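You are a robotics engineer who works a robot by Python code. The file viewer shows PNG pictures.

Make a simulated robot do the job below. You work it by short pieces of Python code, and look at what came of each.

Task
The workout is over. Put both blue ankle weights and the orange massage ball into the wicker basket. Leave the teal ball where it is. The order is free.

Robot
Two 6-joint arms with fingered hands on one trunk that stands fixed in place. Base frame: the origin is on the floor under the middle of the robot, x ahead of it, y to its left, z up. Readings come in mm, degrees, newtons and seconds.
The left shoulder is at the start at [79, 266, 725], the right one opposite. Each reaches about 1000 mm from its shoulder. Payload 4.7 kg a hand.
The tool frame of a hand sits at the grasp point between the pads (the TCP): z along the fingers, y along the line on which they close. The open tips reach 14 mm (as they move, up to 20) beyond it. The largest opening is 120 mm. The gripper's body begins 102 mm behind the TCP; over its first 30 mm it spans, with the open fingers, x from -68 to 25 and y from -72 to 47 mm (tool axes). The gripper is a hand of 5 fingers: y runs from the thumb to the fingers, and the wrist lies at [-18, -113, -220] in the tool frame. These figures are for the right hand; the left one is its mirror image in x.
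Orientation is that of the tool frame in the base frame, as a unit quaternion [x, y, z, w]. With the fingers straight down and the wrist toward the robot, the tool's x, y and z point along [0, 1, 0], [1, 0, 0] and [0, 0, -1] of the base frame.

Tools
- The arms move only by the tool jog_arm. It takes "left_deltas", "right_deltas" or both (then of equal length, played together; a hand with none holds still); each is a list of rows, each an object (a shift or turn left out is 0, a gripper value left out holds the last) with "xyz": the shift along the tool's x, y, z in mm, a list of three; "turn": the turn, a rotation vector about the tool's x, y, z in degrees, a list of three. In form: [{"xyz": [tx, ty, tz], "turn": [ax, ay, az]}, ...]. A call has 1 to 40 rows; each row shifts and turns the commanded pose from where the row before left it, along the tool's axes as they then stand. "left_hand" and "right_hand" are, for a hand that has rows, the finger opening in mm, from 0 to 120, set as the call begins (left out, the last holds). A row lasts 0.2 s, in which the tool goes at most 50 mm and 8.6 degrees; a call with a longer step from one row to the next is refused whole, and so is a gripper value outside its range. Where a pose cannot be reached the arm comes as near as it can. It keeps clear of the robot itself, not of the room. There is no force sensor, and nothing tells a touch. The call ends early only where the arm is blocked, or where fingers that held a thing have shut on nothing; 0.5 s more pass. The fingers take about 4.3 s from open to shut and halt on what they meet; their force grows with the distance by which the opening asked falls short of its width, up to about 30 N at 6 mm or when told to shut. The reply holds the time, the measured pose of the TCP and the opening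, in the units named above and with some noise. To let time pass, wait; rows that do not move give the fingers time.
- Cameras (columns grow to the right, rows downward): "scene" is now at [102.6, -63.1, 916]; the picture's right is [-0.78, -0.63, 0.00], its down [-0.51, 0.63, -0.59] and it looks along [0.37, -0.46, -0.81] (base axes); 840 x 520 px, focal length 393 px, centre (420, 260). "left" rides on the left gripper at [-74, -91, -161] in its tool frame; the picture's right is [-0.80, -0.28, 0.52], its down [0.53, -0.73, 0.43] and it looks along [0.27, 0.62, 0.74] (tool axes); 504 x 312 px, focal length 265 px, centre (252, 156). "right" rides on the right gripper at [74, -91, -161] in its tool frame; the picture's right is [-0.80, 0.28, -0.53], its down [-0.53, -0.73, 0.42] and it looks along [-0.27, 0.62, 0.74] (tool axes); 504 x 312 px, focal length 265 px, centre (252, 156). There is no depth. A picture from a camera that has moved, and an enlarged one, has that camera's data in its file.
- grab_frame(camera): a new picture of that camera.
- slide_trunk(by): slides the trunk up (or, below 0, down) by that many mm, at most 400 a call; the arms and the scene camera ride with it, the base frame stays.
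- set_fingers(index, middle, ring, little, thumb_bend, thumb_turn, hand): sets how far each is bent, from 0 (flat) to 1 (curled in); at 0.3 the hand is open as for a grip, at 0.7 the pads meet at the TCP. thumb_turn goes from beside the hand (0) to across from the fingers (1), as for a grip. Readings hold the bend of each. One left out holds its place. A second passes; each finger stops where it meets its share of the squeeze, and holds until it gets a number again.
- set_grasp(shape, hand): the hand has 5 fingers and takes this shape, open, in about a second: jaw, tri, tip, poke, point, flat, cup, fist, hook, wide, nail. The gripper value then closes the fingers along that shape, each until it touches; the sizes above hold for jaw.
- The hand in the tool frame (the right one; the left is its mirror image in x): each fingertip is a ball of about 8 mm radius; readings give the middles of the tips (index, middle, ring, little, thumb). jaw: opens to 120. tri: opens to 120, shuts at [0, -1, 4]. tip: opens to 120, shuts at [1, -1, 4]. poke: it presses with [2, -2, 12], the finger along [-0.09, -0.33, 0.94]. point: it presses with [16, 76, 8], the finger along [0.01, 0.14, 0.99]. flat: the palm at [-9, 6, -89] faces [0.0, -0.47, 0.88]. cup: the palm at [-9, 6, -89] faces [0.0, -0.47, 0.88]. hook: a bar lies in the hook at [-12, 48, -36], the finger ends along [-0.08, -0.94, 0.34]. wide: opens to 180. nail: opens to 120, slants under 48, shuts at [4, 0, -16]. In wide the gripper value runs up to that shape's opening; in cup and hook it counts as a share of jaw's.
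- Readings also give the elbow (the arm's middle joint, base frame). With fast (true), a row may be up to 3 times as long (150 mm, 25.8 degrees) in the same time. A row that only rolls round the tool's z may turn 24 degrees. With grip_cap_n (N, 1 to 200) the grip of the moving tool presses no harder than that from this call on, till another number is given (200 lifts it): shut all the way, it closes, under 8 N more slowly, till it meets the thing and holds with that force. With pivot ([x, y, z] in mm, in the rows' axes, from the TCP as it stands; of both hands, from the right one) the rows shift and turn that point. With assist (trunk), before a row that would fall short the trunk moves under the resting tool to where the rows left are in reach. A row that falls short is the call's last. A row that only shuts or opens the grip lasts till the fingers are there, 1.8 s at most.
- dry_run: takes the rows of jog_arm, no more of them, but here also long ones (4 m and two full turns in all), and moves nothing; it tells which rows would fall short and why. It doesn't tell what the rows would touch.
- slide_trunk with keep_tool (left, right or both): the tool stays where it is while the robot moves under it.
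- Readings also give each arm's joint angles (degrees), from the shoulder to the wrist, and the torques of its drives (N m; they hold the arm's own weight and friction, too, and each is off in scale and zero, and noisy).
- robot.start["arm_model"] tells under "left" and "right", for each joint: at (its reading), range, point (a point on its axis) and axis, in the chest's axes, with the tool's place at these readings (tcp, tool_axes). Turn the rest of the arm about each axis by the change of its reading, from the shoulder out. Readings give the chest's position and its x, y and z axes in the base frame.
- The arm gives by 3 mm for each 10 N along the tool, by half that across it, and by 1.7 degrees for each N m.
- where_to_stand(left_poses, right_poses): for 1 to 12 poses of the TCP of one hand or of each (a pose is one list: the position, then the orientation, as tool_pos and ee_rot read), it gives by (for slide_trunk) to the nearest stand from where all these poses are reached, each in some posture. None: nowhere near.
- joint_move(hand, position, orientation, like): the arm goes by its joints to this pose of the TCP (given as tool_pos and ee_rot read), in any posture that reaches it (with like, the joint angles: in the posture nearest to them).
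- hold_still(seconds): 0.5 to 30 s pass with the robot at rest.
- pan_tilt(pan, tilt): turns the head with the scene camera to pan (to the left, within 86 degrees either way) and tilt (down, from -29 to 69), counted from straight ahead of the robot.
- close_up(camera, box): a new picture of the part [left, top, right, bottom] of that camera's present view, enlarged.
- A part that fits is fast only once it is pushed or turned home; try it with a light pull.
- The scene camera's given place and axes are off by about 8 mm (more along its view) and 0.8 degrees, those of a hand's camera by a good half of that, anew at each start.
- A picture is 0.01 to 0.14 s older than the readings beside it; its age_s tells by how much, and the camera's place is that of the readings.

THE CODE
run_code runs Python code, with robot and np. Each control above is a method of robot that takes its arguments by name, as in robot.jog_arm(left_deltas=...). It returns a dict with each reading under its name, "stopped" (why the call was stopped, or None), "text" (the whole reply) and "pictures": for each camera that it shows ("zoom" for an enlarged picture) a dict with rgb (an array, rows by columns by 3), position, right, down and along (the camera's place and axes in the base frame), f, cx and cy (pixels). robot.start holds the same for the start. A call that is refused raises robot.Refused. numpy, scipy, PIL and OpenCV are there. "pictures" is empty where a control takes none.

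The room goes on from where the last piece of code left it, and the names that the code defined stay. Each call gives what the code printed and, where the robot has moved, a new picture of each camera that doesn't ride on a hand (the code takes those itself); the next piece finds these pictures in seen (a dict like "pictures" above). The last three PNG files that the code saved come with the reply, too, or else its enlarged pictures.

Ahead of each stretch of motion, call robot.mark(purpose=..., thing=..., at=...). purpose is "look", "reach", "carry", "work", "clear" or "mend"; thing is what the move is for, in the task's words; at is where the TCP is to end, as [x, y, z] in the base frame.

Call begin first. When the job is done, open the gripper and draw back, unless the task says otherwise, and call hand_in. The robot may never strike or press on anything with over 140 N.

Request:
begin()

```text
The code runs in /workdir/runs/start0.
time: 0.0
left_tool_pos: [593.8, 263.6, 396.3]
left_ee_rot: [0.707, 0.707, 0.0, -0.001]
left_opening: 119.7
left_shape: jaw
left_bend: [0.3, 0.3, 0.3, 0.3, 0.3, 0.97]
left_fingertips: [[-7.1, 68.0, 4.1], [13.0, 67.7, 4.8], [33.0, 69.1, 0.1], [50.7, 66.9, -21.5], [-0.3, -69.2, 3.0]]
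left_joint angles: [24.7, 13.6, 0.0, 125.2, 10.9, -111.4, 13.8]
left_joint torques: [20.17, 3.36, 1.28, 7.02, -0.1, 1.33, -0.23]
left_elbow: [285.3, 349.7, 360.7]
right_tool_pos: [382.4, -501.1, 396.0]
right_ee_rot: [0.707, 0.707, 0.0, -0.001]
right_opening: 119.1
right_shape: jaw
right_bend: [0.3, 0.3, 0.3, 0.3, 0.3, 0.97]
right_fingertips: [[7.0, 67.7, 4.3], [-12.9, 68.3, 5.2], [-32.8, 68.8, -0.5], [-50.7, 67.6, -21.8], [0.2, -69.8, 3.0]]
right_joint angles: [-37.9, 103.8, 0.0, 137.4, 24.2, -36.7, 80.7]
right_joint torques: [7.9, 15.18, -0.58, 1.8, -0.72, 0.31, 0.03]
right_elbow: [66.8, -686.4, 817.2]
trunk travel left (down, up): [-200.0, 740.0]
chest position: [1.8, -0.9, 723.3]
chest axes: [[1.0, 0.0, -0.0026], [0.0, 1.0, 0.0014], [0.0026, -0.0014, 1.0]]
head pan, tilt: [-50.9, 53.7]
at 0 s; pictures: scene
```

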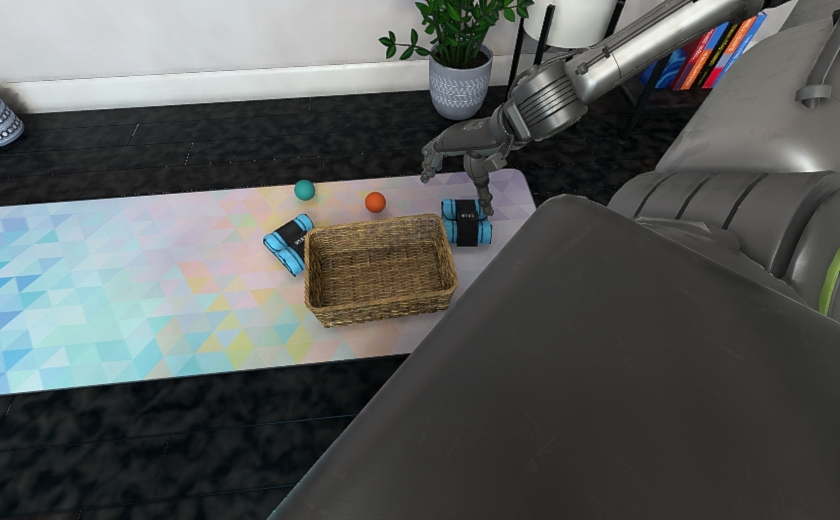

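```python
from PIL import Image
s=robot.start
print(s.keys())
print(s['arm_model'])
p=s['pictures']['scene']
print({k:v for k,v in p.items() if k!='rgb'})
z1=robot.close_up(camera='scene',box=[240,160,520,340])
Image.fromarray(z1['pictures']['zoom']['rgb']).save('z1.png')
z2=robot.close_up(camera='scene',box=[240,195,360,290])
Image.fromarray(z2['pictures']['zoom']['rgb']).save('z2.png')
z3=robot.close_up(camera='scene',box=[410,180,530,270])
Image.fromarray(z3['pictures']['zoom']['rgb']).save('z3.png')
for z in (z1,z2,z3):
    print({k:(v if k!='rgb' else v.shape) for k,v in z['pictures']['zoom'].items()})
```

```text
dict_keys(['stopped', 'text', 'time', 'left_tool_pos', 'left_ee_rot', 'left_opening', 'left_shape', 'left_bend', 'left_fingertips', 'left_joint angles', 'left_joint torques', 'left_elbow', 'right_tool_pos', 'right_ee_rot', 'right_opening', 'right_shape', 'right_bend', 'right_fingertips', 'right_joint angles', 'right_joint torques', 'right_elbow', 'trunk travel left (down, up)', 'chest position', 'chest axes', 'head pan, tilt', 'pictures', 'arm_model'])
{'left': {'at': [24.73, 13.62, 0.0, 125.22, 10.95, -111.4, 13.77], 'range': [[-66.0, 170.0], [-23.0, 147.0], [0.0, 0.0], [2.0, 144.0], [-164.0, 164.0], [-115.0, 115.0], [-172.0, 172.0]], 'point': [[68.1, 192.3, 0.2], [77.4, 267.2, 2.1], [131.2, 293.8, -111.1], [286.1, 351.7, -362.1], [366.2, 332.0, -290.5], [476.8, 283.2, -104.7], [510.1, 283.1, -148.5]], 'axis': [[0.0008, -0.9558, -0.2942], [0.9072, -0.1231, 0.4022], [0.0, 0.0, 0.0], [-0.0254, -0.9705, -0.2397], [-0.499, 0.2201, -0.8382], [-0.1894, -0.9715, -0.1423], [-0.6052, 0.0014, 0.7961]], 'slides': [False, False, False, False, False, False, False], 'tcp': [591.2, 264.9, -324.5], 'tool_axes': [[0.0, 1.0, -0.0018], [1.0, 0.0, 0.0043], [0.0043, -0.0018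, -1.0]]}, 'right': {'at': [-37.9, 103.82, 0.0, 137.41, 24.18, -36.68, 80.67], 'range': [[-66.0, 170.0], [-23.0, 147.0], [0.0, 0.0], [2.0, 144.0], [-164.0, 164.0], [-115.0, 115.0], [-172.0, 172.0]], 'point': [[68.1, -190.3, 0.8], [54.4, -264.4, 5.3], [49.7, -388.3, 37.6], [64.3, -683.2, 94.0], [141.0, -647.3, 25.0], [265.6, -516.9, -103.9], [298.9, -516.9, -147.6]], 'axis': [[-0.0008, -0.9549, 0.2969], [-0.7907, 0.1823, 0.5845], [0.0, 0.0, 0.0], [0.6111, 0.1778, 0.7713], [0.5621, 0.5885, -0.5811], [0.7858, -0.1608, 0.5972], [0.6049, -0.0014, -0.7963]], 'slides': [False, False, False, False, False, False, False], 'tcp': [379.9, -499.4, -323.7], 'tool_axes': [[-0.0002, 1.0, -0.0019], [1.0, 0.0002, 0.0039], [0.0039, -0.0019, -1.0]]}}
{'position': array([102.6, -63.1, 916. ]), 'right': array([-0.7761, -0.6306,  0.0012]), 'down': array([-0.51  ,  0.6266, -0.5893]), 'along': array([ 0.3709, -0.458 , -0.8079]), 'f': 392.9, 'cx': 420.0, 'cy': 260.0, 'age_s': 0.022}
{'position': array([102.6, -63.1, 916. ]), 'right': array([-0.7761, -0.6306,  0.0012]), 'down': array([-0.51  ,  0.6266, -0.5893]), 'along': array([ 0.3709, -0.458 , -0.8079]), 'f': 1135.1, 'cx': 535.6, 'cy': 288.9, 'age_s': 0.022, 'rgb': (520, 840, 3)}
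{'position': array([102.6, -63.1, 916. ]), 'right': array([-0.7761, -0.6306,  0.0012]), 'down': array([-0.51  ,  0.6266, -0.5893]), 'along': array([ 0.3709, -0.458 , -0.8079]), 'f': 2150.7, 'cx': 1076.8, 'cy': 355.8, 'age_s': 0.022, 'rgb': (520, 840, 3)}
{'position': array([102.6, -63.1, 916. ]), 'right': array([-0.7761, -0.6306,  0.0012]), 'down': array([-0.51  ,  0.6266, -0.5893]), 'along': array([ 0.3709, -0.458 , -0.8079]), 'f': 2270.2, 'cx': 131.1, 'cy': 462.2, 'age_s': 0.022, 'rgb': (520, 840, 3)}
at 0 s; pictures: z1.png, z2.png, z3.png
```

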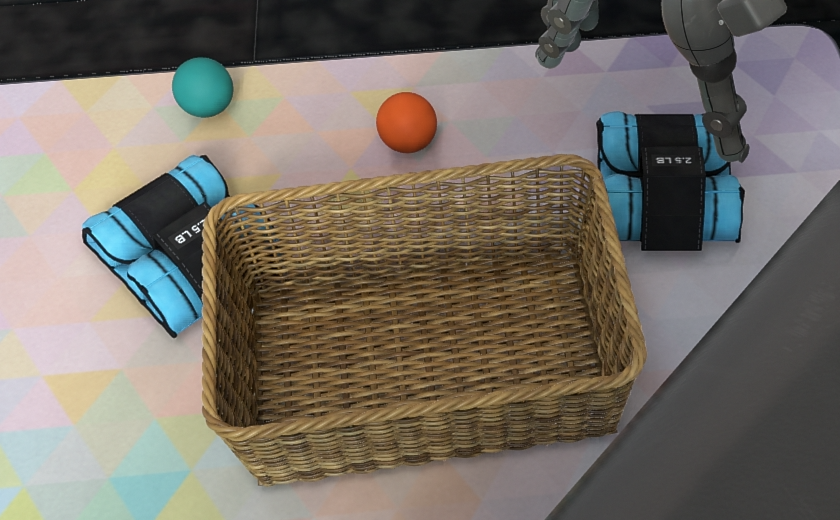

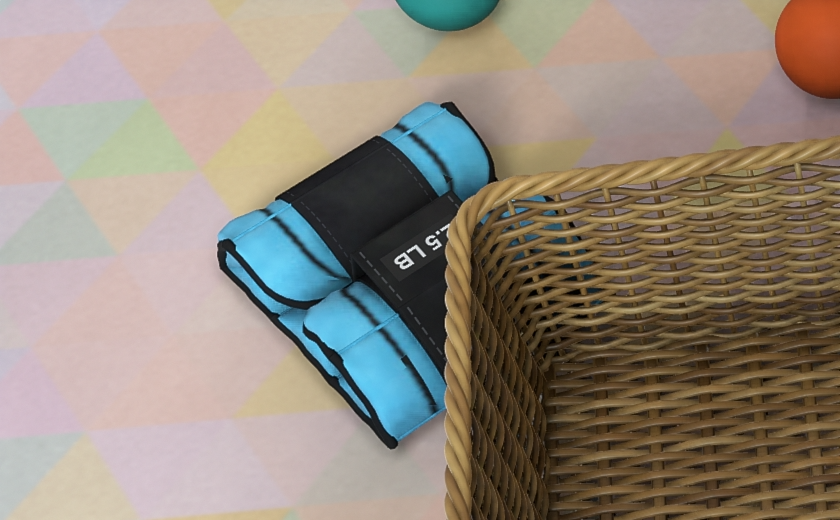

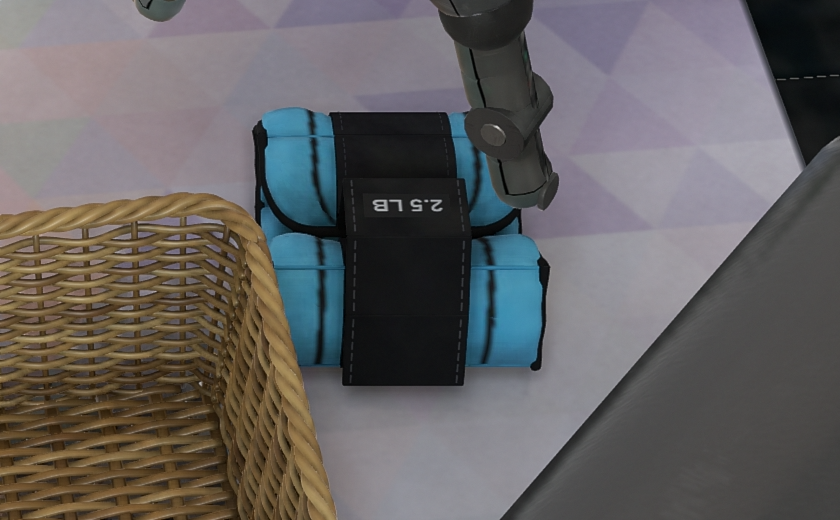

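```python
from scipy.spatial.transform import Rotation as Rot
def ray(p,u,v):
    d=np.array(p['along'])+np.array(p['right'])*(u-p['cx'])/p['f']+np.array(p['down'])*(v-p['cy'])/p['f']
    return np.array(p['position'],float),d/np.linalg.norm(d)
def onz(p,u,v,z):
    o,d=ray(p,u,v); return o+d*(z-o[2])/d[2]
def proj(p,X):
    d=np.array(X,float)-p['position']
    a=d@p['along']
    return np.stack([p['cx']+p['f']*(d@p['right'])/a,p['cy']+p['f']*(d@p['down'])/a],-1)
def tri(*obs):
    A=np.zeros((3,3));b=np.zeros(3)
    rs=[ray(*o) for o in obs]
    for o,d in rs:
        M=np.eye(3)-np.outer(d,d);A+=M;b+=M@o
    X=np.linalg.solve(A,b)
    return X,[np.linalg.norm(np.cross(X-o,d)) for o,d in rs]
np.set_printoptions(precision=1,suppress=True)
Z1,Z2,Z3=[z['pictures']['zoom'] for z in (z1,z2,z3)]
r=robot.grab_frame(camera='right');R0=r['pictures']['right']
l=robot.grab_frame(camera='left');L0=l['pictures']['left']
Image.fromarray(R0['rgb']).resize((1008,624),Image.LANCZOS).save('r0.png')
Image.fromarray(L0['rgb']).resize((1008,624),Image.LANCZOS).save('l0.png')
print({k:(v if k!='rgb' else v.shape) for k,v in R0.items()})
print('orange',onz(Z1,407,122,35),'teal',onz(Z1,203,87,35))
```

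```text
{'position': array([ 290.5, -426.6,  557.3]), 'right': array([ 0.3, -0.8,  0.5]), 'down': array([-0.7, -0.5, -0.4]), 'along': array([ 0.6, -0.3, -0.7]), 'f': 264.7, 'cx': 252.0, 'cy': 156.0, 'age_s': 0.024, 'rgb': (312, 504, 3)}
orange [ 754.5 -647.7   35. ] teal [ 965.6 -544.9   35. ]
at 0 s; pictures: r0.png, l0.png
```

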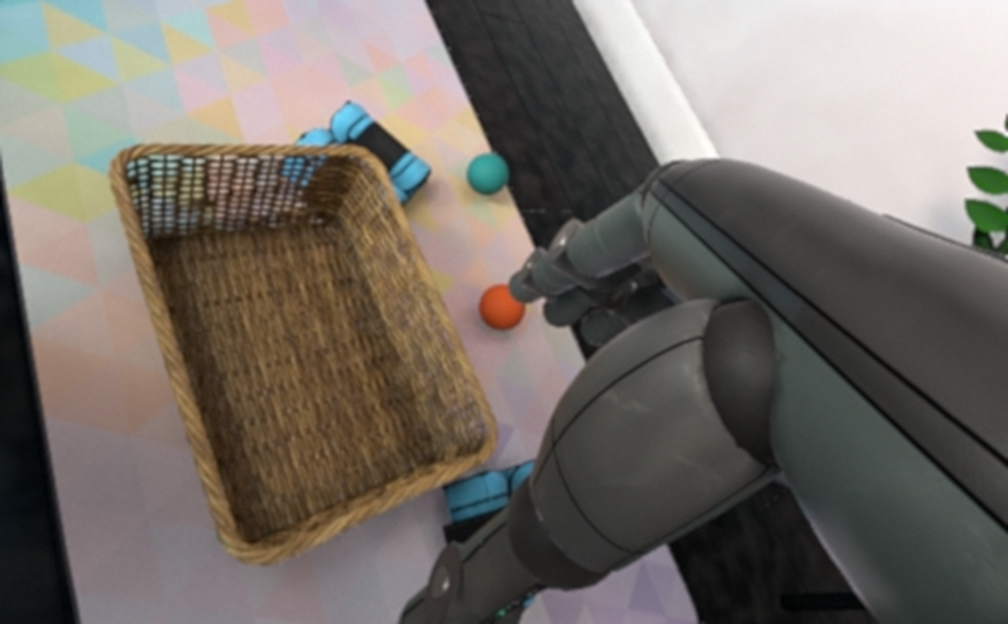

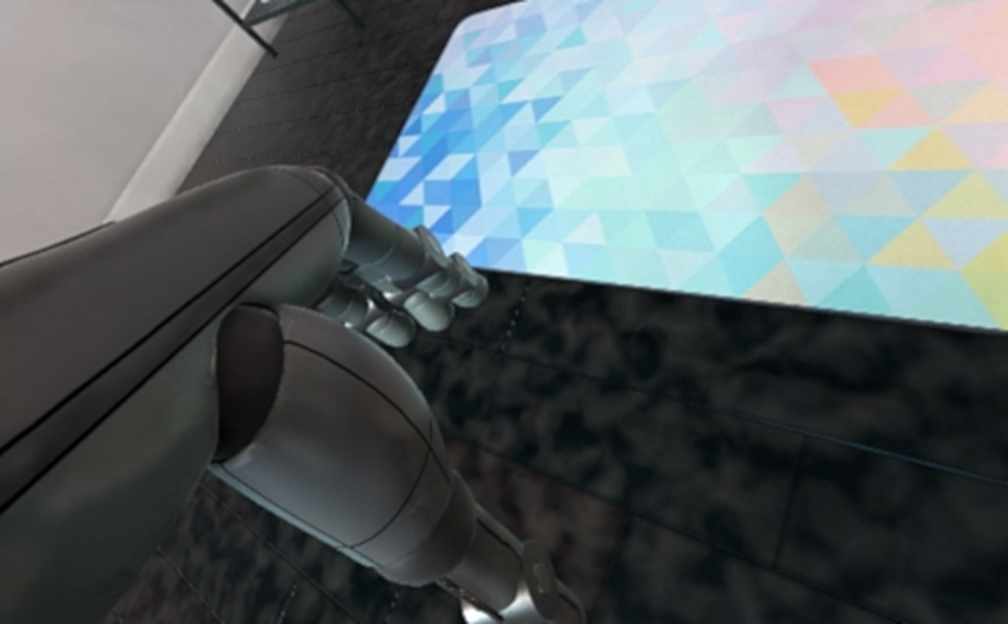

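```python
def zoom(cam,box,name=None):
    z=robot.close_up(camera=cam,box=box)['pictures']['zoom']
    if name: Image.fromarray(z['rgb']).save(name)
    return z
RZ1=zoom('right',[130,35,270,125],'rz1.png')
RZ2=zoom('right',[190,210,330,300],'rz2.png')
print(RZ1['rgb'].shape)
print('orange',tri((Z1,407,122),(R0,502/2,306/2)))
print('teal',tri((Z1,203,87),(R0,488/2,173/2)))
# rim corners
for n,a,b in [('far-left',(222,207),(367,155)),('far-right',(588,165),(487,452)),('near-right',(636,371),(250,556)),('near-left',(220,428),(120,157))]:
    print(n,tri((Z1,*a),(R0,b[0]/2,b[1]/2)))
```

```text
(312, 504, 3)
orange (array([ 679.3, -584.4,  118.5]), [np.float64(11.22565913720528), np.float64(11.225659137205346)])
teal (array([ 898.6, -506.5,   86.7]), [np.float64(12.804442442400996), np.float64(12.804442442400793)])
far-left (array([ 693. , -376.3,  175.8]), [np.float64(8.849753342158582), np.float64(8.84975334215851)])
far-right (array([ 448.1, -563.6,  244.8]), [np.float64(6.4542887066872785), np.float64(6.454288706687088)])
near-right (array([ 334.9, -467.1,  180.6]), [np.float64(2.971231591571635), np.float64(2.971231591571602)])
near-left (array([ 545.1, -238.1,  164.4]), [np.float64(4.270957792787917), np.float64(4.270957792787925)])
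at 0 s; pictures: rz1.png, rz2.png
```

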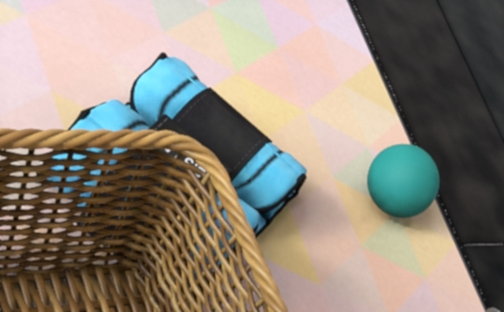

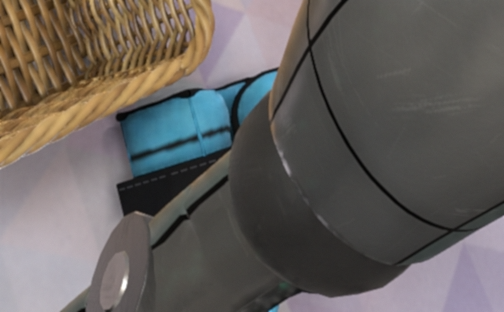

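```python
import cv2
S0=robot.grab_frame(camera='scene')['pictures']['scene']
def topview(p,z,xr=(200,1200),yr=(-1000,0),res=1.0):
    xs=np.arange(xr[1],xr[0],-res); ys=np.arange(yr[1],yr[0],-res)
    X,Y=np.meshgrid(xs,ys,indexing='ij')
    P=np.stack([X,Y,np.full_like(X,z)],-1)
    uv=proj(p,P).astype(np.float32)
    return cv2.remap(p['rgb'],uv[...,0]-0.5,uv[...,1]-0.5,cv2.INTER_CUBIC)
def grid(im,xr=(200,1200),yr=(-1000,0),res=1.0,step=100):
    im=im.copy()
    for x in range(int(np.ceil(xr[0]/step)*step),xr[1]+1,step):
        r=int((xr[1]-x)/res); cv2.line(im,(0,r),(im.shape[1],r),(255,0,0),1); cv2.putText(im,str(x),(2,r-2),0,0.4,(255,255,0),1)
    for y in range(int(np.ceil(yr[0]/step)*step),yr[1]+1,step):
        c=int((yr[1]-y)/res); cv2.line(im,(c,0),(c,im.shape[0]),(255,0,0),1); cv2.putText(im,str(y),(c+2,12),0,0.4,(255,255,0),1)
    return im
Image.fromarray(grid(topview(S0,5))).save('t1.png')
Image.fromarray(grid(topview(R0,5))).save('t2.png')
for n,a,b in [('orange',(407,122),(251,153)),('teal',(203,87),(244,86.5))]:
    print(n,onz(Z1,*a,37),onz(R0,*b,37))
X=onz(Z1,407,122,37); print('diam',61/Z1['f']*((X-Z1['position'])@Z1['along']))
# overlay of fingertips
ZH=zoom('scene',[400,110,540,220])
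im=ZH['rgb'].copy()
Rm=Rot.from_quat(s['right_ee_rot']).as_matrix()
for t in s['right_fingertips']:
    P=np.array(s['right_tool_pos'])+Rm@np.array(t); u,v=proj(ZH,P); 
    cv2.circle(im,(int(u),int(v)),int(8*ZH['f']/((P-ZH['position'])@ZH['along'])),(255,0,0),1)
Image.fromarray(im).save('h.png')
```

```text
orange [ 753.  -646.4   37. ] [ 734.7 -607.3   37. ]
teal [ 963.6 -543.8   37. ] [ 941.8 -507.9   37. ]
diam 65.48375881093763
at 0 s; pictures: t1.png, t2.png, h.png
```

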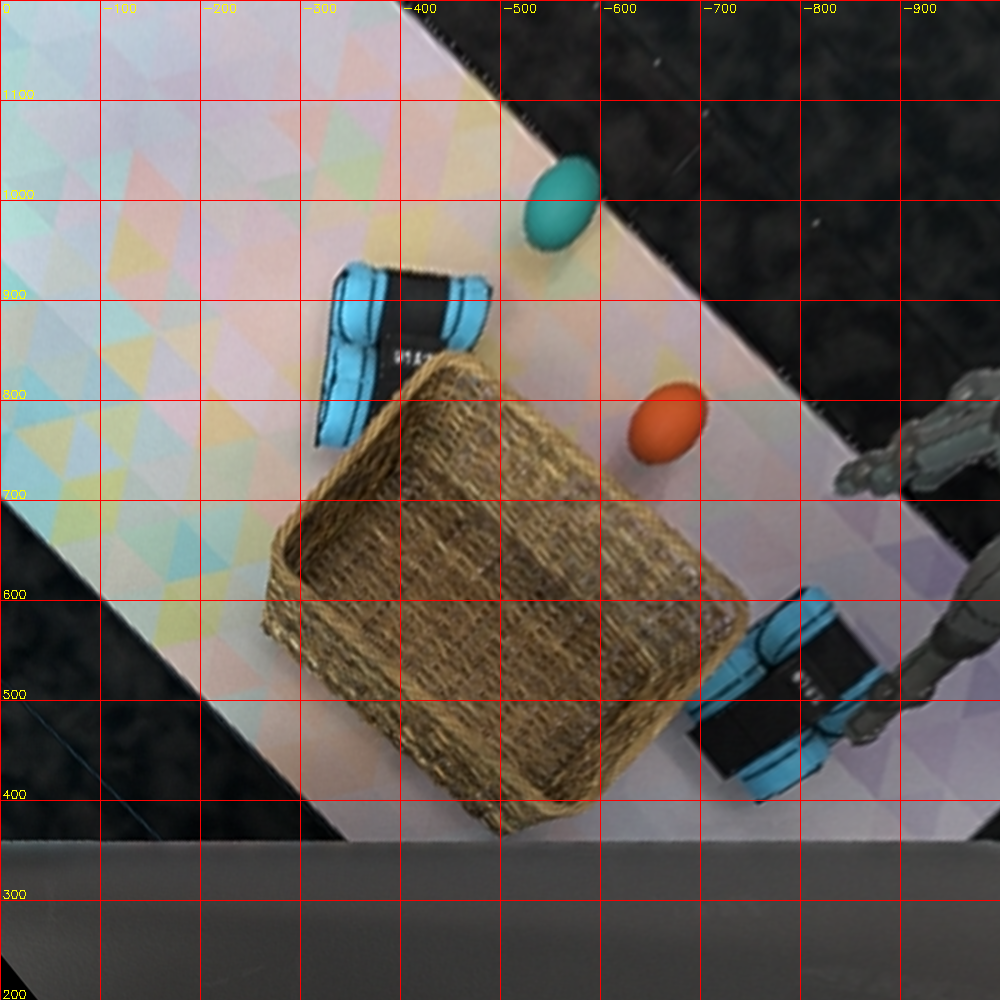

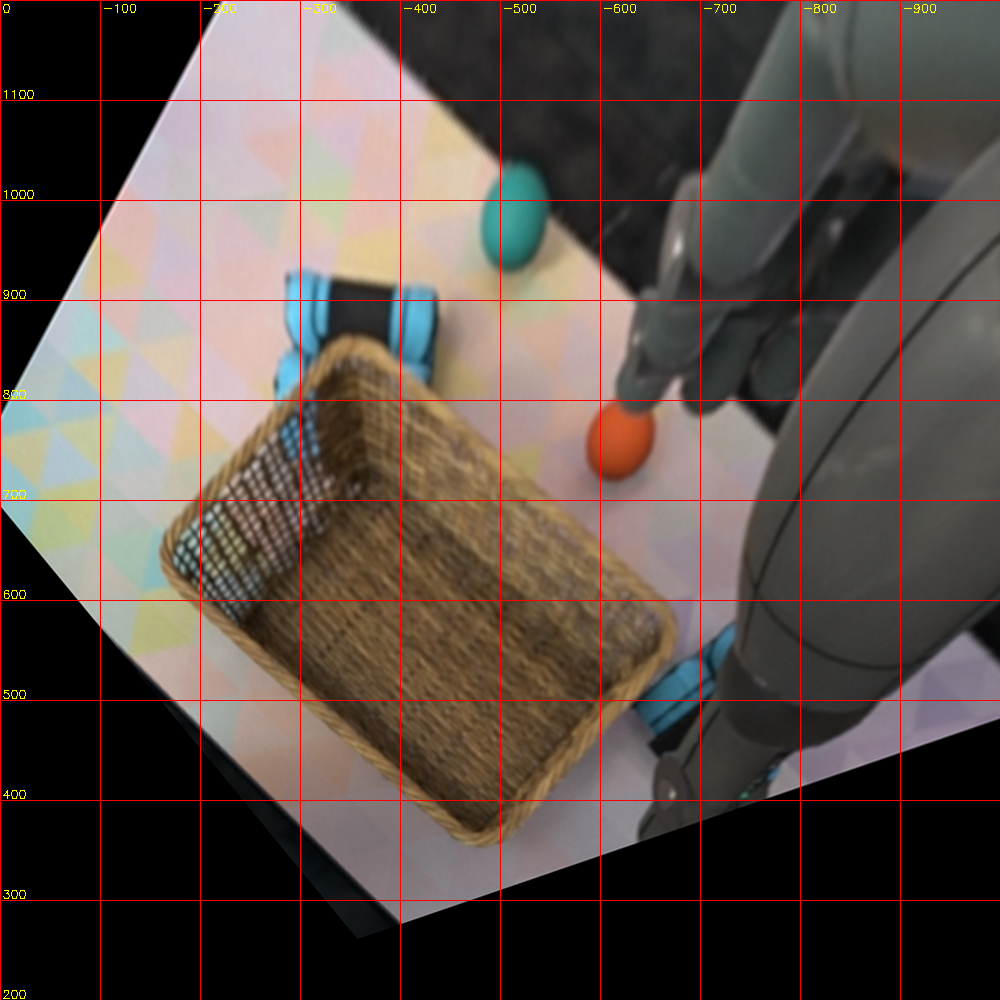

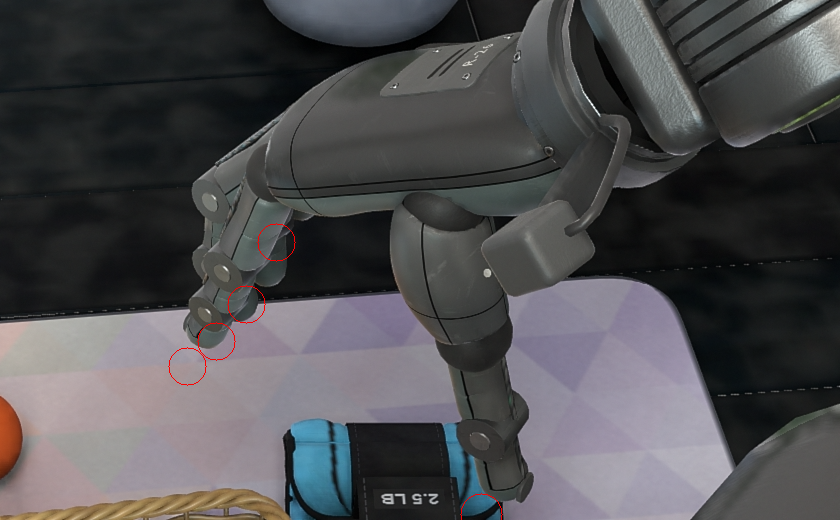

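```python
def mosaic(cam,box,k=3):
    base=robot.grab_frame(camera=cam)['pictures'][cam]
    H,W=base['rgb'].shape[:2]
    out=cv2.resize(base['rgb'],(W*k,H*k),interpolation=cv2.INTER_CUBIC)
    M=dict(base); M['f']=base['f']*k; M['cx']=base['cx']*k; M['cy']=base['cy']*k
    tw,th=W//k,H//k
    for x in range(box[0],box[2],tw-4):
        for y in range(box[1],box[3],th-4):
            x0=min(x,W-tw);y0=min(y,H-th)
            z=zoom(cam,[x0,y0,x0+tw,y0+th])
            sc=M['f']/z['f']
            A=np.array([[sc,0,M['cx']-sc*z['cx']+0.5*sc-0.5],[0,sc,M['cy']-sc*z['cy']+0.5*sc-0.5]])
            w=cv2.warpAffine(z['rgb'],A,(W*k,H*k),flags=cv2.INTER_CUBIC,borderMode=cv2.BORDER_REPLICATE)
            m=cv2.warpAffine(np.ones(z['rgb'].shape[:2],np.uint8),A,(W*k,H*k),flags=cv2.INTER_NEAREST)
            out[m>0]=w[m>0]
    M['rgb']=out
    return M
SM=mosaic('scene',[0,60,550,500])
RM=mosaic('right',[0,0,490,300])
LM=mosaic('left',[0,0,490,300])
Image.fromarray(RM['rgb']).save('rm.png')
xr=(200,1500);yr=(-1000,500)
Image.fromarray(topview(SM,5,xr,yr,1.5)).save('t1.png')
Image.fromarray(topview(RM,5,xr,yr,1.5)).save('t2.png')
```

```text
at 0 s; pictures: rm.png, t1.png, t2.png
```

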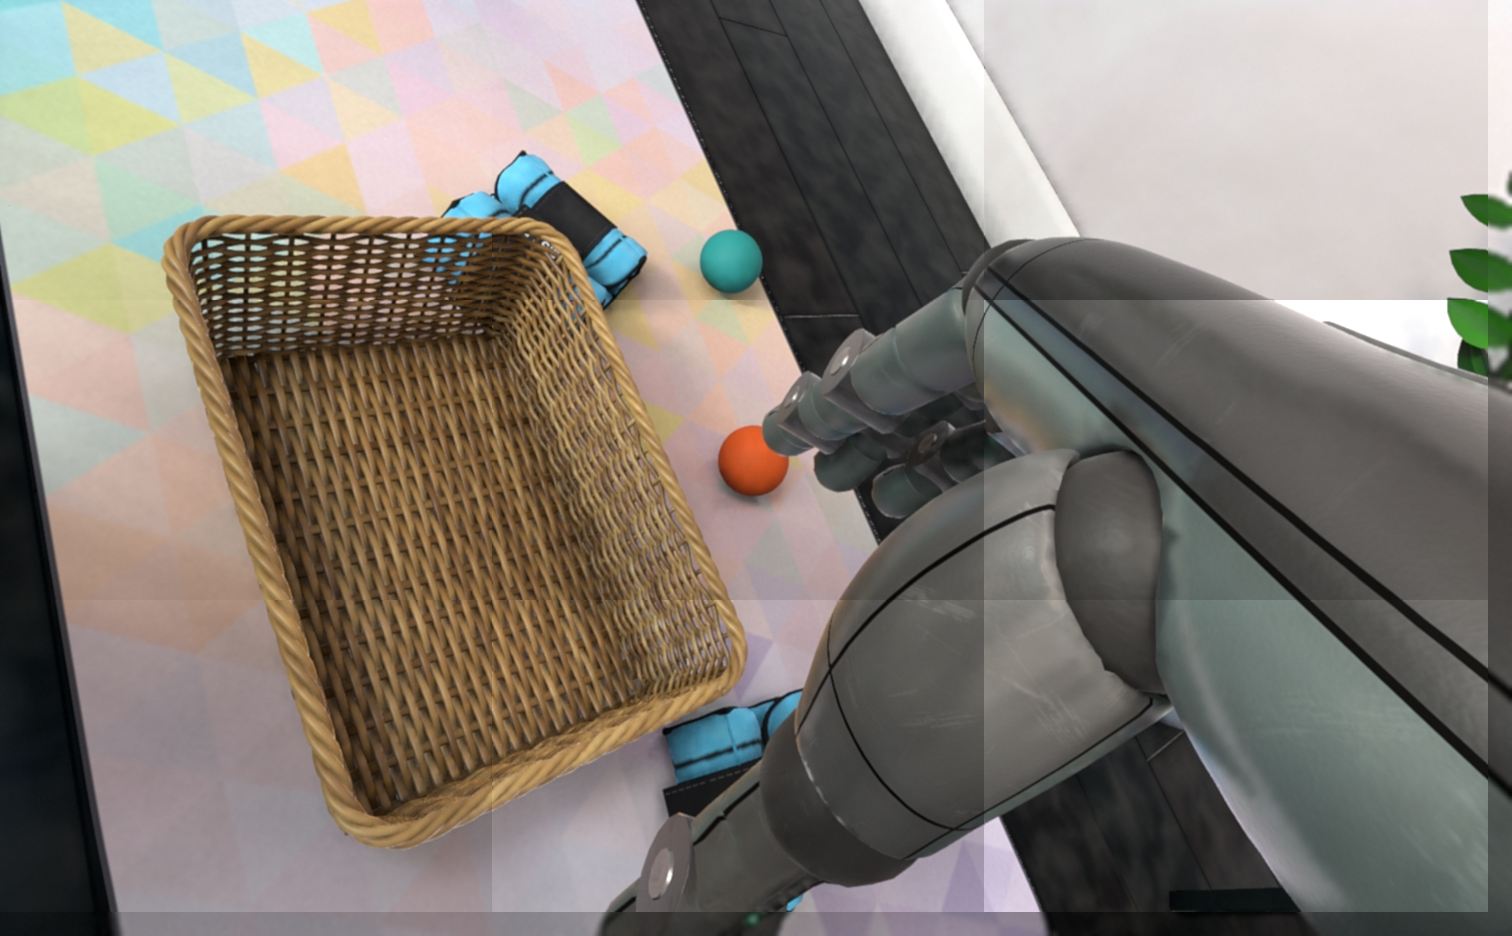

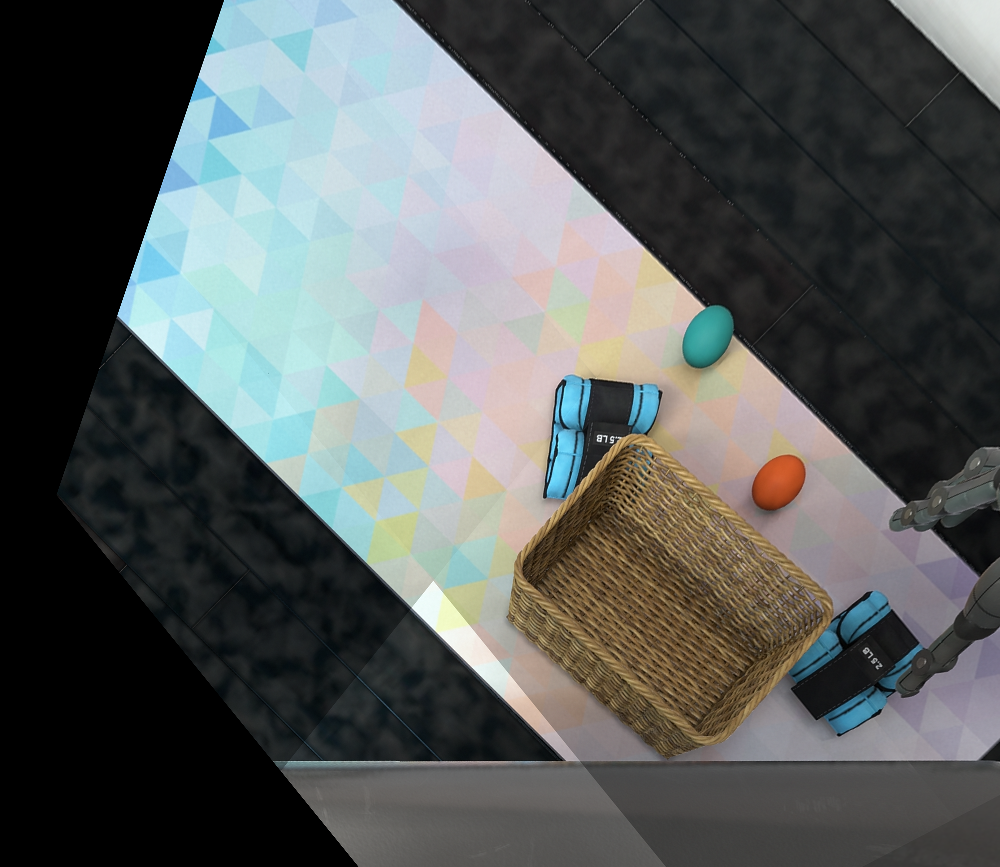

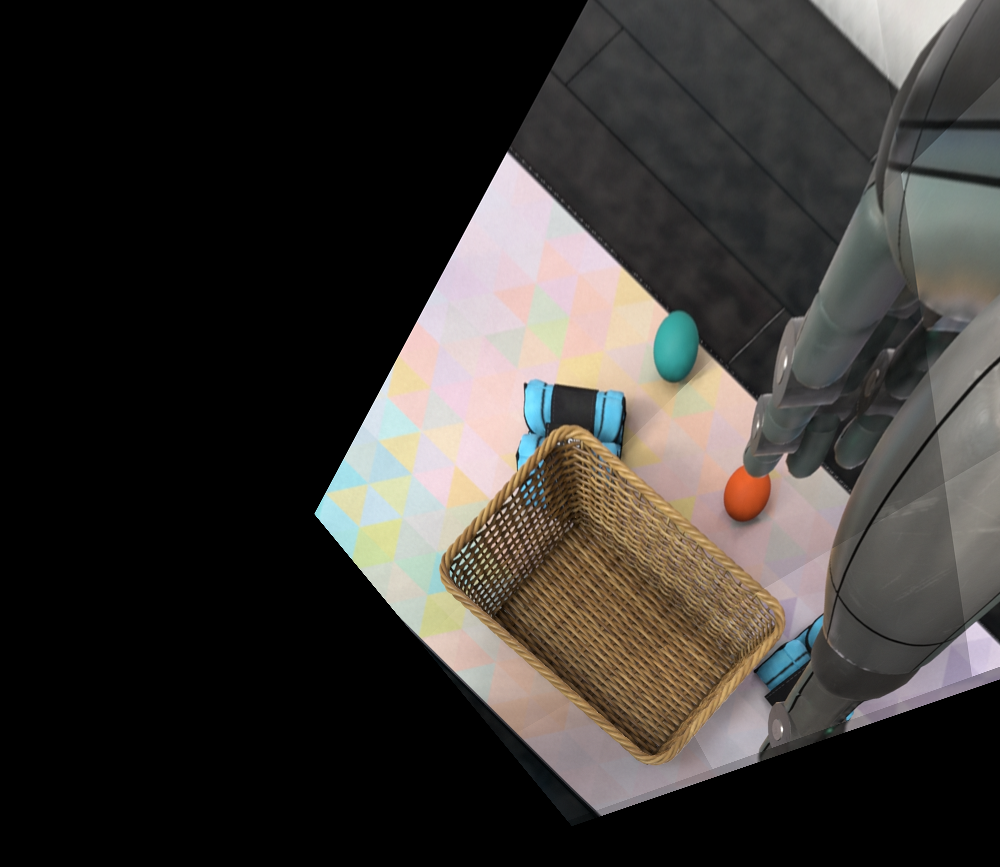

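```python
from scipy.optimize import least_squares
def feat(im):
    lab=cv2.cvtColor(im,cv2.COLOR_RGB2LAB).astype(np.float32)
    f=cv2.GaussianBlur(lab,(0,0),1.2)-cv2.GaussianBlur(lab,(0,0),10)
    f[...,0]*=0.4
    return np.clip(f,-12,12)
def matmask(im):
    hsv=cv2.cvtColor(cv2.GaussianBlur(im,(0,0),1),cv2.COLOR_RGB2HSV)
    return ((hsv[...,2]>135)).astype(np.uint8)
def match(pa,pb,z=5,xr=(200,1500),yr=(-1000,500),res=1.5,h=28,sr=40,step=25,th=0.7,pa0=None,pb0=None):
    A=topview(pa,z,xr,yr,res);B=topview(pb,z,xr,yr,res)
    fa,fb=feat(A),feat(B); ma,mb=matmask(A),matmask(B)
    out=[]
    for r in range(h+sr,A.shape[0]-h-sr,step):
        for c in range(h+sr,A.shape[1]-h-sr,step):
            if ma[r-h-5:r+h+5,c-h-5:c+h+5].mean()<0.995: continue
            t=fa[r-h:r+h,c-h:c+h]; w=fb[r-h-sr:r+h+sr,c-h-sr:c+h+sr]
            m=cv2.matchTemplate(w,t,cv2.TM_CCOEFF_NORMED)
            _,mx,_,(j,i)=cv2.minMaxLoc(m)
            if mx<th or min(i,j)<1 or max(i,j)>2*sr-1: continue
            di=i-sr+0.5*(m[i-1,j]-m[i+1,j])/(m[i-1,j]-2*m[i,j]+m[i+1,j]); dj=j-sr+0.5*(m[i,j-1]-m[i,j+1])/(m[i,j-1]-2*m[i,j]+m[i,j+1])
            rb,cb=int(r+di),int(c+dj)
            if mb[max(rb-h-3,0):rb+h+3,max(cb-h-3,0):cb+h+3].mean()<0.995: continue
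            Pa=np.array([xr[1]-r*res,yr[1]-c*res,z]);Pb=np.array([xr[1]-(r+di)*res,yr[1]-(c+dj)*res,z])
            out.append((proj(pa,Pa),proj(pb,Pb),Pa,Pb,mx))
    return out
mSR=match(SM,RM); mSL=match(SM,LM)
print(len(mSR),len(mSL))
for m in mSR[::5]: print(m[2],m[3]-m[2],round(m[4],2))
print()
for m in mSL[::10]: print(m[2],m[3]-m[2],round(m[4],2))
im=RM['rgb'].copy()
for t in s['right_fingertips']:
    P=np.array(s['right_tool_pos'])+Rm@np.array(t); u,v=proj(RM,P); print(u,v)
    cv2.circle(im,(int(u),int(v)),int(8*RM['f']/((P-RM['position'])@RM['along'])),(255,0,0),1)
Image.fromarray(im[280:936,550:1100]).save('h.png')
```

```text
50 128
[1173.  -314.5    5. ] [-27.1  30.1   0. ] 0.95
[1098. -352.    5.] [-25.  30.   0.] 0.99
[1060.5 -389.5    5. ] [-24.   30.9   0. ] 0.99
[1023. -352.    5.] [-22.4  29.9   0. ] 0.98
[ 985.5 -239.5    5. ] [-19.1  27.    0. ] 0.96
[ 948.  -239.5    5. ] [-17.5  26.7   0. ] 0.97
[ 873. -202.    5.] [-14.5  25.8   0. ] 0.99
[ 835.5 -202.     5. ] [-13.9  25.8   0. ] 0.99
[ 798. -127.    5.] [-11.2  25.2   0. ] 0.99
[ 760.5 -164.5    5. ] [-11.5  25.2   0. ] 0.99

[1398.   98.    5.] [-18.6  28.5   0. ] 0.97
[1323.   23.    5.] [-19.   28.8   0. ] 0.96
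[1248.   98.    5.] [-13.5  27.2   0. ] 0.97
[1210.5  -14.5    5. ] [-17.6  28.9   0. ] 0.8
[1173.  -52.    5.] [-17.4  30.3   0. ] 0.96
[1135.5  -89.5    5. ] [-17.5  31.2   0. ] 0.94
[1098.   -89.5    5. ] [-15.5  30.8   0. ] 0.94
[1060.5  -52.     5. ] [-13.7  30.1   0. ] 0.98
[1023.   -14.5    5. ] [-11.8  29.7   0. ] 0.96
[985.5 -14.5   5. ] [-10.2  29.5   0. ] 0.98
[948.  -14.5   5. ] [-10.1  29.1   0. ] 0.98
[910.5 -52.    5. ] [-9.1 30.2  0. ] 0.98
[835.5  23.    5. ] [-5.5 28.9  0. ] 0.98
796.6709505637672 432.9627554149374
846.3466194245814 467.98955565073464
907.3380916885271 493.1337535391458
1000.0643537414142 498.9895217558962
652.7515400131493 946.4223438181655
at 0 s; pictures: h.png
```

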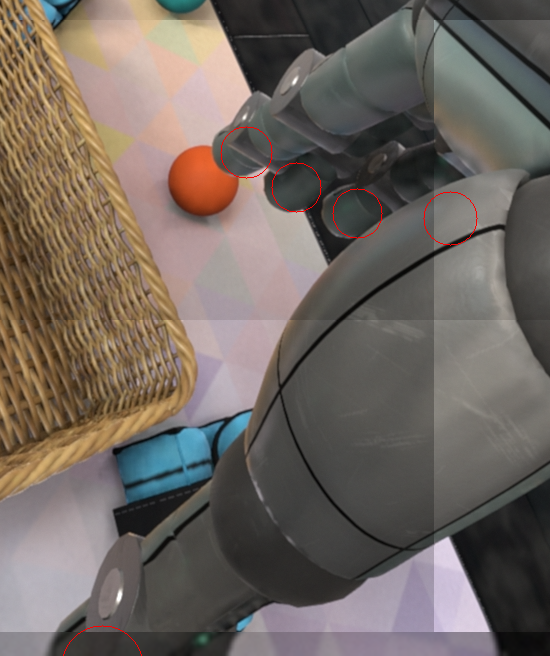

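```python
def corr(p,e):
    Rc=np.stack([p['right'],p['down'],p['along']],1)
    Rn=Rc@Rot.from_rotvec(np.radians(e[3:6])).as_matrix()
    q=dict(p); q['position']=np.array(p['position'])+Rc@e[:3]
    q['right'],q['down'],q['along']=Rn.T
    return q
tips=[np.array(s['right_tool_pos'])+Rm@np.array(t) for t in s['right_fingertips']]
pairs=[((Z1,407,122),(RM,753,460)),((Z1,203,87),(RM,731,261))]
def res(x):
    es,er,el,zm=x[:6],x[6:12],x[12:18],x[18]
    S,R,L=corr(SM,es),corr(RM,er),corr(LM,el)
    o=[es/np.array([5,5,9,.6,.6,.6]),er/np.array([3,3,5,.35,.35,.35]),el/np.array([3,3,5,.35,.35,.35]),[(zm-6)/3]]
    for m in mSR: o.append((onz(S,*m[0],zm)-onz(R,*m[1],zm))[:2]/2)
    for m in mSL: o.append((onz(S,*m[0],zm)-onz(L,*m[1],zm))[:2]/3)
    ZHc=corr(ZH,es)
    o.append((proj(ZHc,tips[0])-[208,330])/4); o.append((proj(ZHc,tips[4])-[503,481])/4)
    o.append((proj(ZHc,tips[1])-[239,304])/5)
    o.append((proj(R,tips[0])-[792,431])/4);o.append((proj(R,tips[1])-[842,467])/4);o.append((proj(R,tips[2])-[901,493])/4)
    for a,b in pairs:
        X,_=tri((corr(a[0],es),*a[1:]),(corr(b[0],er),*b[1:]))
        o.append((onz(corr(a[0],es),*a[1:],zm+32)-onz(corr(b[0],er),*b[1:],zm+32))[:2]/1.5)
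    return np.concatenate(o)
sol=least_squares(res,np.r_[np.zeros(18),5],loss='soft_l1')
np.set_printoptions(precision=2,suppress=True)
es,er,el,zm=sol.x[:6],sol.x[6:12],sol.x[12:18],sol.x[18]
print(es,er,el,zm,sol.cost,res(sol.x)[-16:])
Z1c,Z2c,Z3c,SMc=[corr(p,es) for p in (Z1,Z2,Z3,SM)]; RMc,RZ1c,RZ2c=[corr(p,er) for p in (RM,RZ1,RZ2)]
print('orange',tri((Z1c,407,122),(RMc,753,460)))
print('teal',tri((Z1c,203,87),(RMc,731,261)))
print('w1 corner far-left top',tri((Z2c,224,243),(RZ1c,163,55)))
print('w1 corner far-right top',tri((Z2c,449,104),(RZ1c,304,177)))
print('w1 strap far-left',tri((Z2c,279,197),(RZ1c,209,89)))
print('w1 strap far-right',tri((Z2c,378,136),(RZ1c,271,141)))
print('w2 strap near-left',tri((Z3c,343,385),(RZ2c,117,184)))
for h in (130,150,170):
    a=topview(SMc,h,(250,850),(-750,-150),1.2);b=topview(RMc,h,(250,850),(-750,-150),1.2)
    Image.fromarray(grid((a//2+b//2),(250,850),(-750,-150),1.2)).save(f'o{h}.png')
```

```text
[-2.67 -4.84  0.87 -1.48 -0.46  0.12] [ 0.45  0.57 -2.41  0.06  0.25 -0.03] [ 0.39 -1.01 -8.34 -0.06  0.16 -0.22] 5.6442051438441165 54.52156172478657 [ 0.04 -0.37  0.5  -0.73 -0.26 -0.27 -0.17  0.33 -0.37  0.01 -0.04 -0.25
  0.49 -0.74 -0.1  -0.39]
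orange (array([ 734.8 , -610.43,   39.61]), [np.float64(0.4312330719077293), np.float64(0.4312330719077267)])
teal (array([ 941.4 , -510.42,   38.96]), [np.float64(0.09850363900646775), np.float64(0.0985036390066441)])
w1 corner far-left top (array([ 864.23, -302.38,   60.45]), [np.float64(0.54662244605579), np.float64(0.5466224460561953)])
w1 corner far-right top (array([ 848.97, -437.2 ,   57.37]), [np.float64(0.6288907828870061), np.float64(0.6288907828870812)])
w1 strap far-left (array([ 873.08, -341.34,   52.5 ]), [np.float64(0.7476481704141642), np.float64(0.7476481704142048)])
w1 strap far-right (array([ 865.92, -401.05,   52.29]), [np.float64(0.3223875666269928), np.float64(0.32238756662687834)])
w2 strap near-left (array([ 452.85, -643.38,   19.19]), [np.float64(0.3392729902707896), np.float64(0.3392729902707308)])
at 0 s; pictures: o130.png, o150.png, o170.png
```

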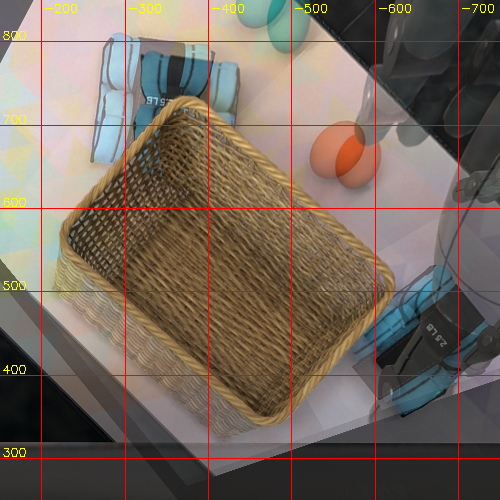

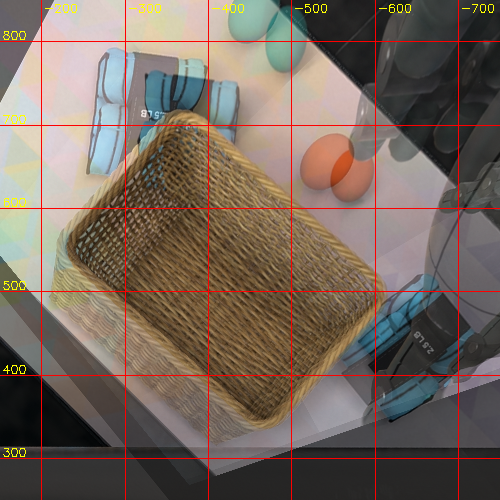

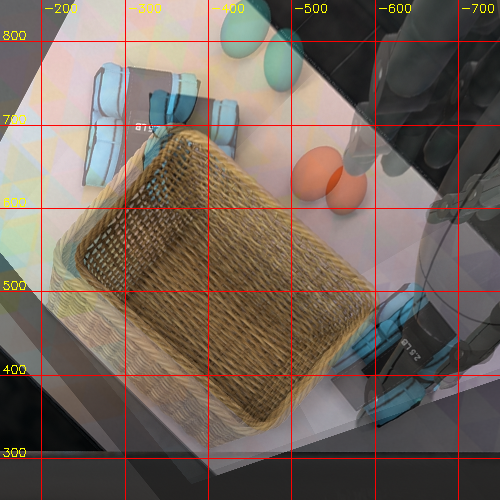

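```python
a=grid(topview(Z2c,55,(680,920),(-480,-240),0.4),(680,920),(-480,-240),0.4,40)
b=grid(topview(Z3c,55,(350,590),(-840,-600),0.4),(350,590),(-840,-600),0.4,40)
Image.fromarray(np.hstack([a,b])).save('w.png')
a=grid(topview(RZ1c,55,(680,920),(-480,-240),0.4),(680,920),(-480,-240),0.4,40)
b=grid(topview(RMc,55,(350,590),(-840,-600),0.4),(350,590),(-840,-600),0.4,40)
Image.fromarray(np.hstack([a,b])).save('w2.png')
Image.fromarray(grid(topview(RMc,128,(300,800),(-680,-180),0.6),(300,800),(-680,-180),0.6,50)).save('b.png')
```

```text
at 0 s; pictures: w.png, w2.png, b.png
```

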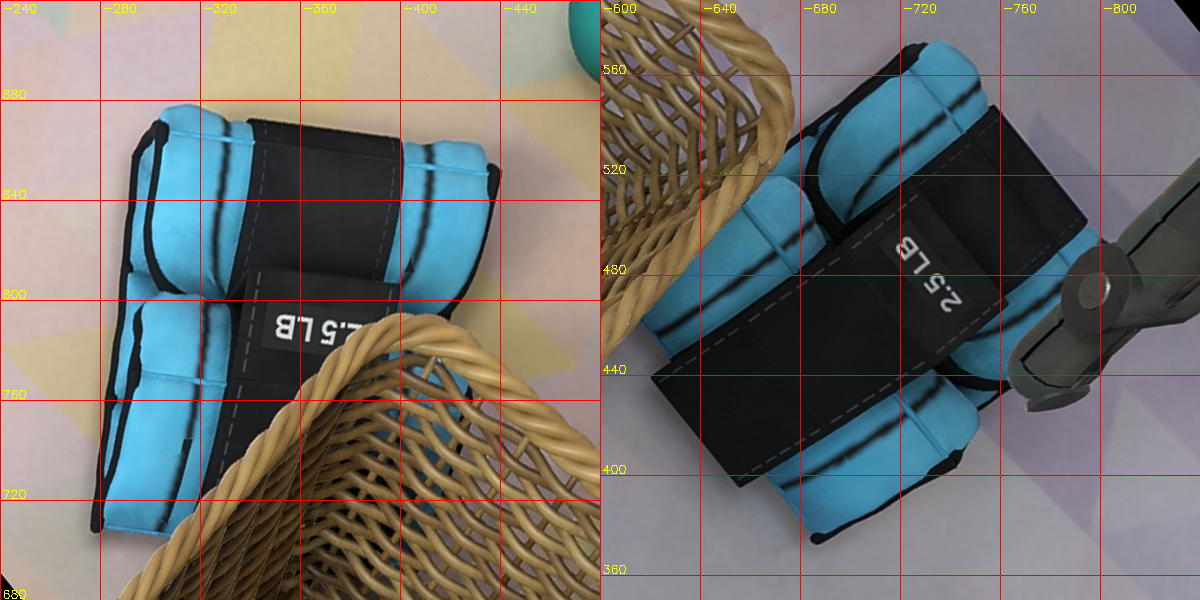

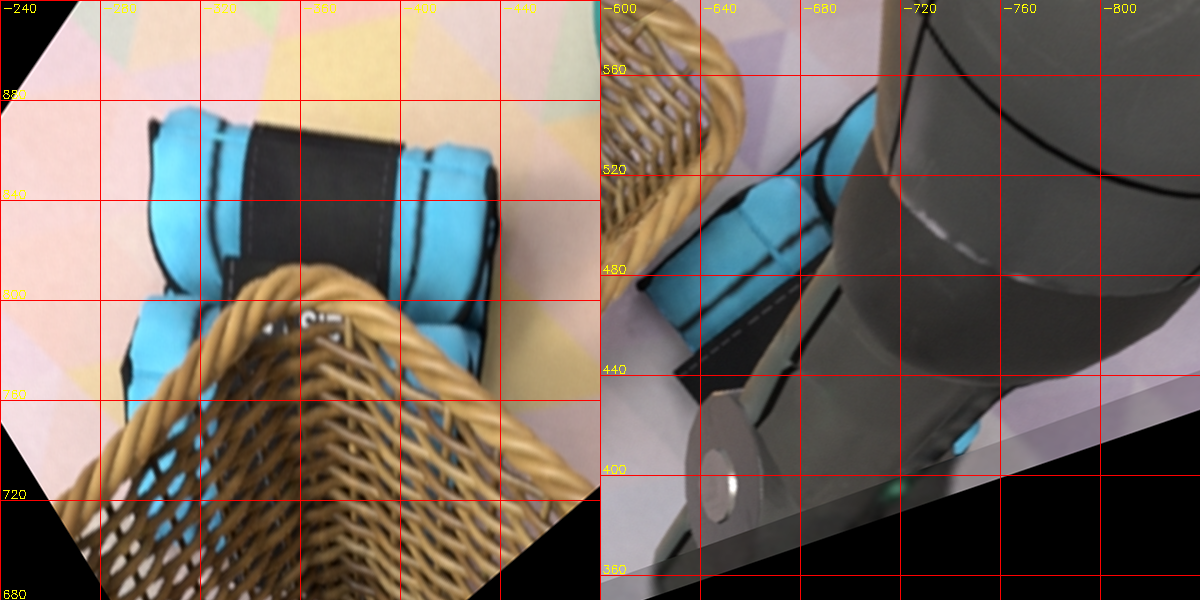

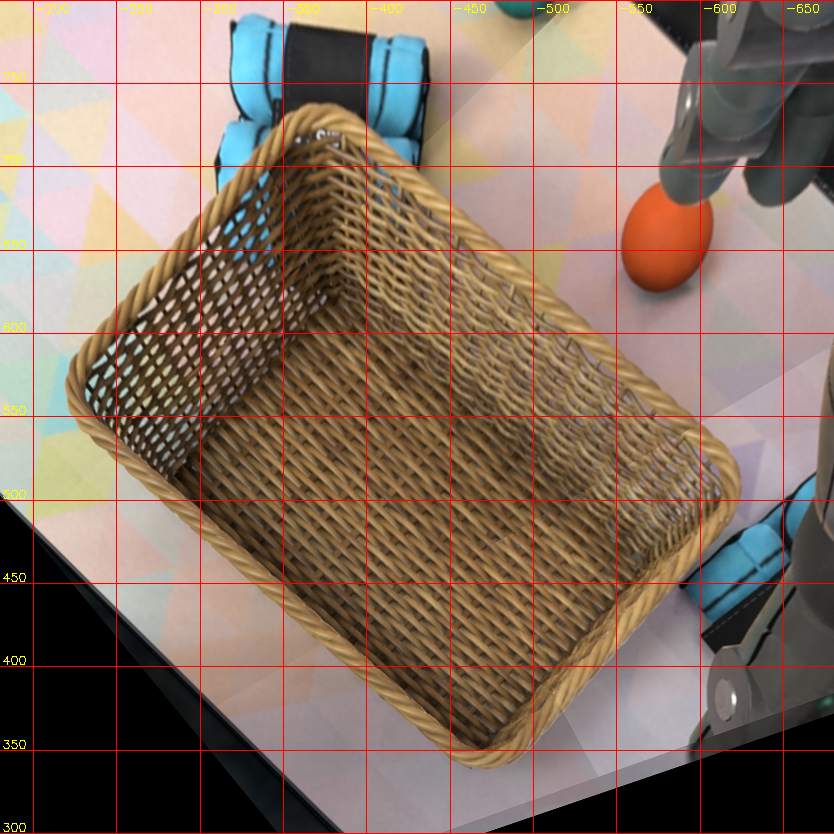

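```python
A=zoom('scene',[255,205,325,280]); Image.fromarray(A['rgb']).save('a.png'); ZA=corr(A,es)
B=zoom('right',[210,220,280,280]); Image.fromarray(B['rgb']).resize((1008,624),Image.LANCZOS).save('b.png'); ZB=corr(B,er)
am=s['arm_model']['right']
q0=np.array(am['at']);AP=np.array(am['point']);AX=np.array(am['axis']);RG=np.array(am['range'])
IDX=[0,1,3,4,5,6]
def fk(q,chest=np.array(s['chest position']),full=False):
    R=np.eye(3);t=np.zeros(3);pts=[]
    for i in IDX:
        pts.append(R@AP[i]+t)
        Ri=Rot.from_rotvec(AX[i]/np.linalg.norm(AX[i])*np.radians(q[i]-q0[i])).as_matrix()
        t=t+R@(AP[i]-Ri@AP[i]);R=R@Ri
    C=np.array(s['chest axes']).T
    P=C@(R@np.array(am['tcp'])+t)+chest; RR=C@R@np.array(am['tool_axes']).T
    return (P,RR,[C@x+chest for x in pts]) if full else (P,RR)
def ik(P,R,qi,dz=0):
    ch=np.array(s['chest position'])+[0,0,dz]
    def f(x):
        q=np.zeros(7);q[IDX]=x;p,r=fk(q,ch)
        return np.r_[p-P,300*Rot.from_matrix(r@R.T).as_rotvec()]
    so=least_squares(f,np.clip(np.array(qi)[IDX],RG[IDX,0]+.01,RG[IDX,1]-.01),bounds=(RG[IDX,0],RG[IDX,1]),max_nfev=60)
    q=np.zeros(7);q[IDX]=so.x
    return q,np.linalg.norm(so.fun)
def ori(yaw,ax=0,ay=0):
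    c,sn=np.cos(np.radians(yaw)),np.sin(np.radians(yaw))
    R=np.array([[-sn,c,0],[c,sn,0],[0,0,-1]]).T
    return R@Rot.from_euler('YX',[ay,ax],degrees=True).as_matrix()
print(fk(q0))
rng=np.random.default_rng(0)
def iks(P,R,dz,n=10):
    out=[]
    for k in range(n):
        qi=q0 if k==0 else rng.uniform(RG[:,0],RG[:,1])
        q,e=ik(np.array(P,float),R,qi,dz)
        if e<1 and not any(np.abs(q-o).max()<3 for o in out): out.append(q)
    return [list(np.round(o).astype(int).tolist()) for o in out]
for name,P,yaws in [('w2',[478,-722,25],[37.3,-142.7]),('w1',[800,-360,25],[83,-97]),('ball',[735,-610,35],[-40,-10,20]),('bR',[485,-483,35],[48.5,-41.5]),('bL',[590,-365,35],[48.5,-41.5,-131.5])]:
    for y in yaws:
        print(name,y,iks(P,ori(y),-200))
```

```text
(array([ 380.86, -499.85,  397.91]), array([[-0.,  1.,  0.],
       [ 1.,  0., -0.],
       [-0.,  0., -1.]]))
w2 37.3 [[4, 61, 0, 59, -81, 65, 105]]
w2 -142.7 []
w1 83 []
w1 -97 []
ball -40 [[30, 36, 0, 62, 12, -65, 37]]
ball -10 [[30, 40, 0, 57, 38, -56, -2]]
ball 20 [[37, 43, 0, 38, 65, -59, -51], [37, 43, 0, 38, -115, 59, 129]]
bR 48.5 [[-1, 50, 0, 99, 76, -68, -46], [-1, 50, 0, 99, -104, 68, 134]]
bR -41.5 [[-3, 31, 0, 119, 3, -90, 50]]
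bL 48.5 [[14, 32, 0, 95, 57, -79, -40], [14, 32, 0, 95, -123, 79, 140]]
bL -41.5 [[12, 10, 0, 109, -15, -93, 41]]
bL -131.5 []
at 0 s; pictures: a.png, b.png
```

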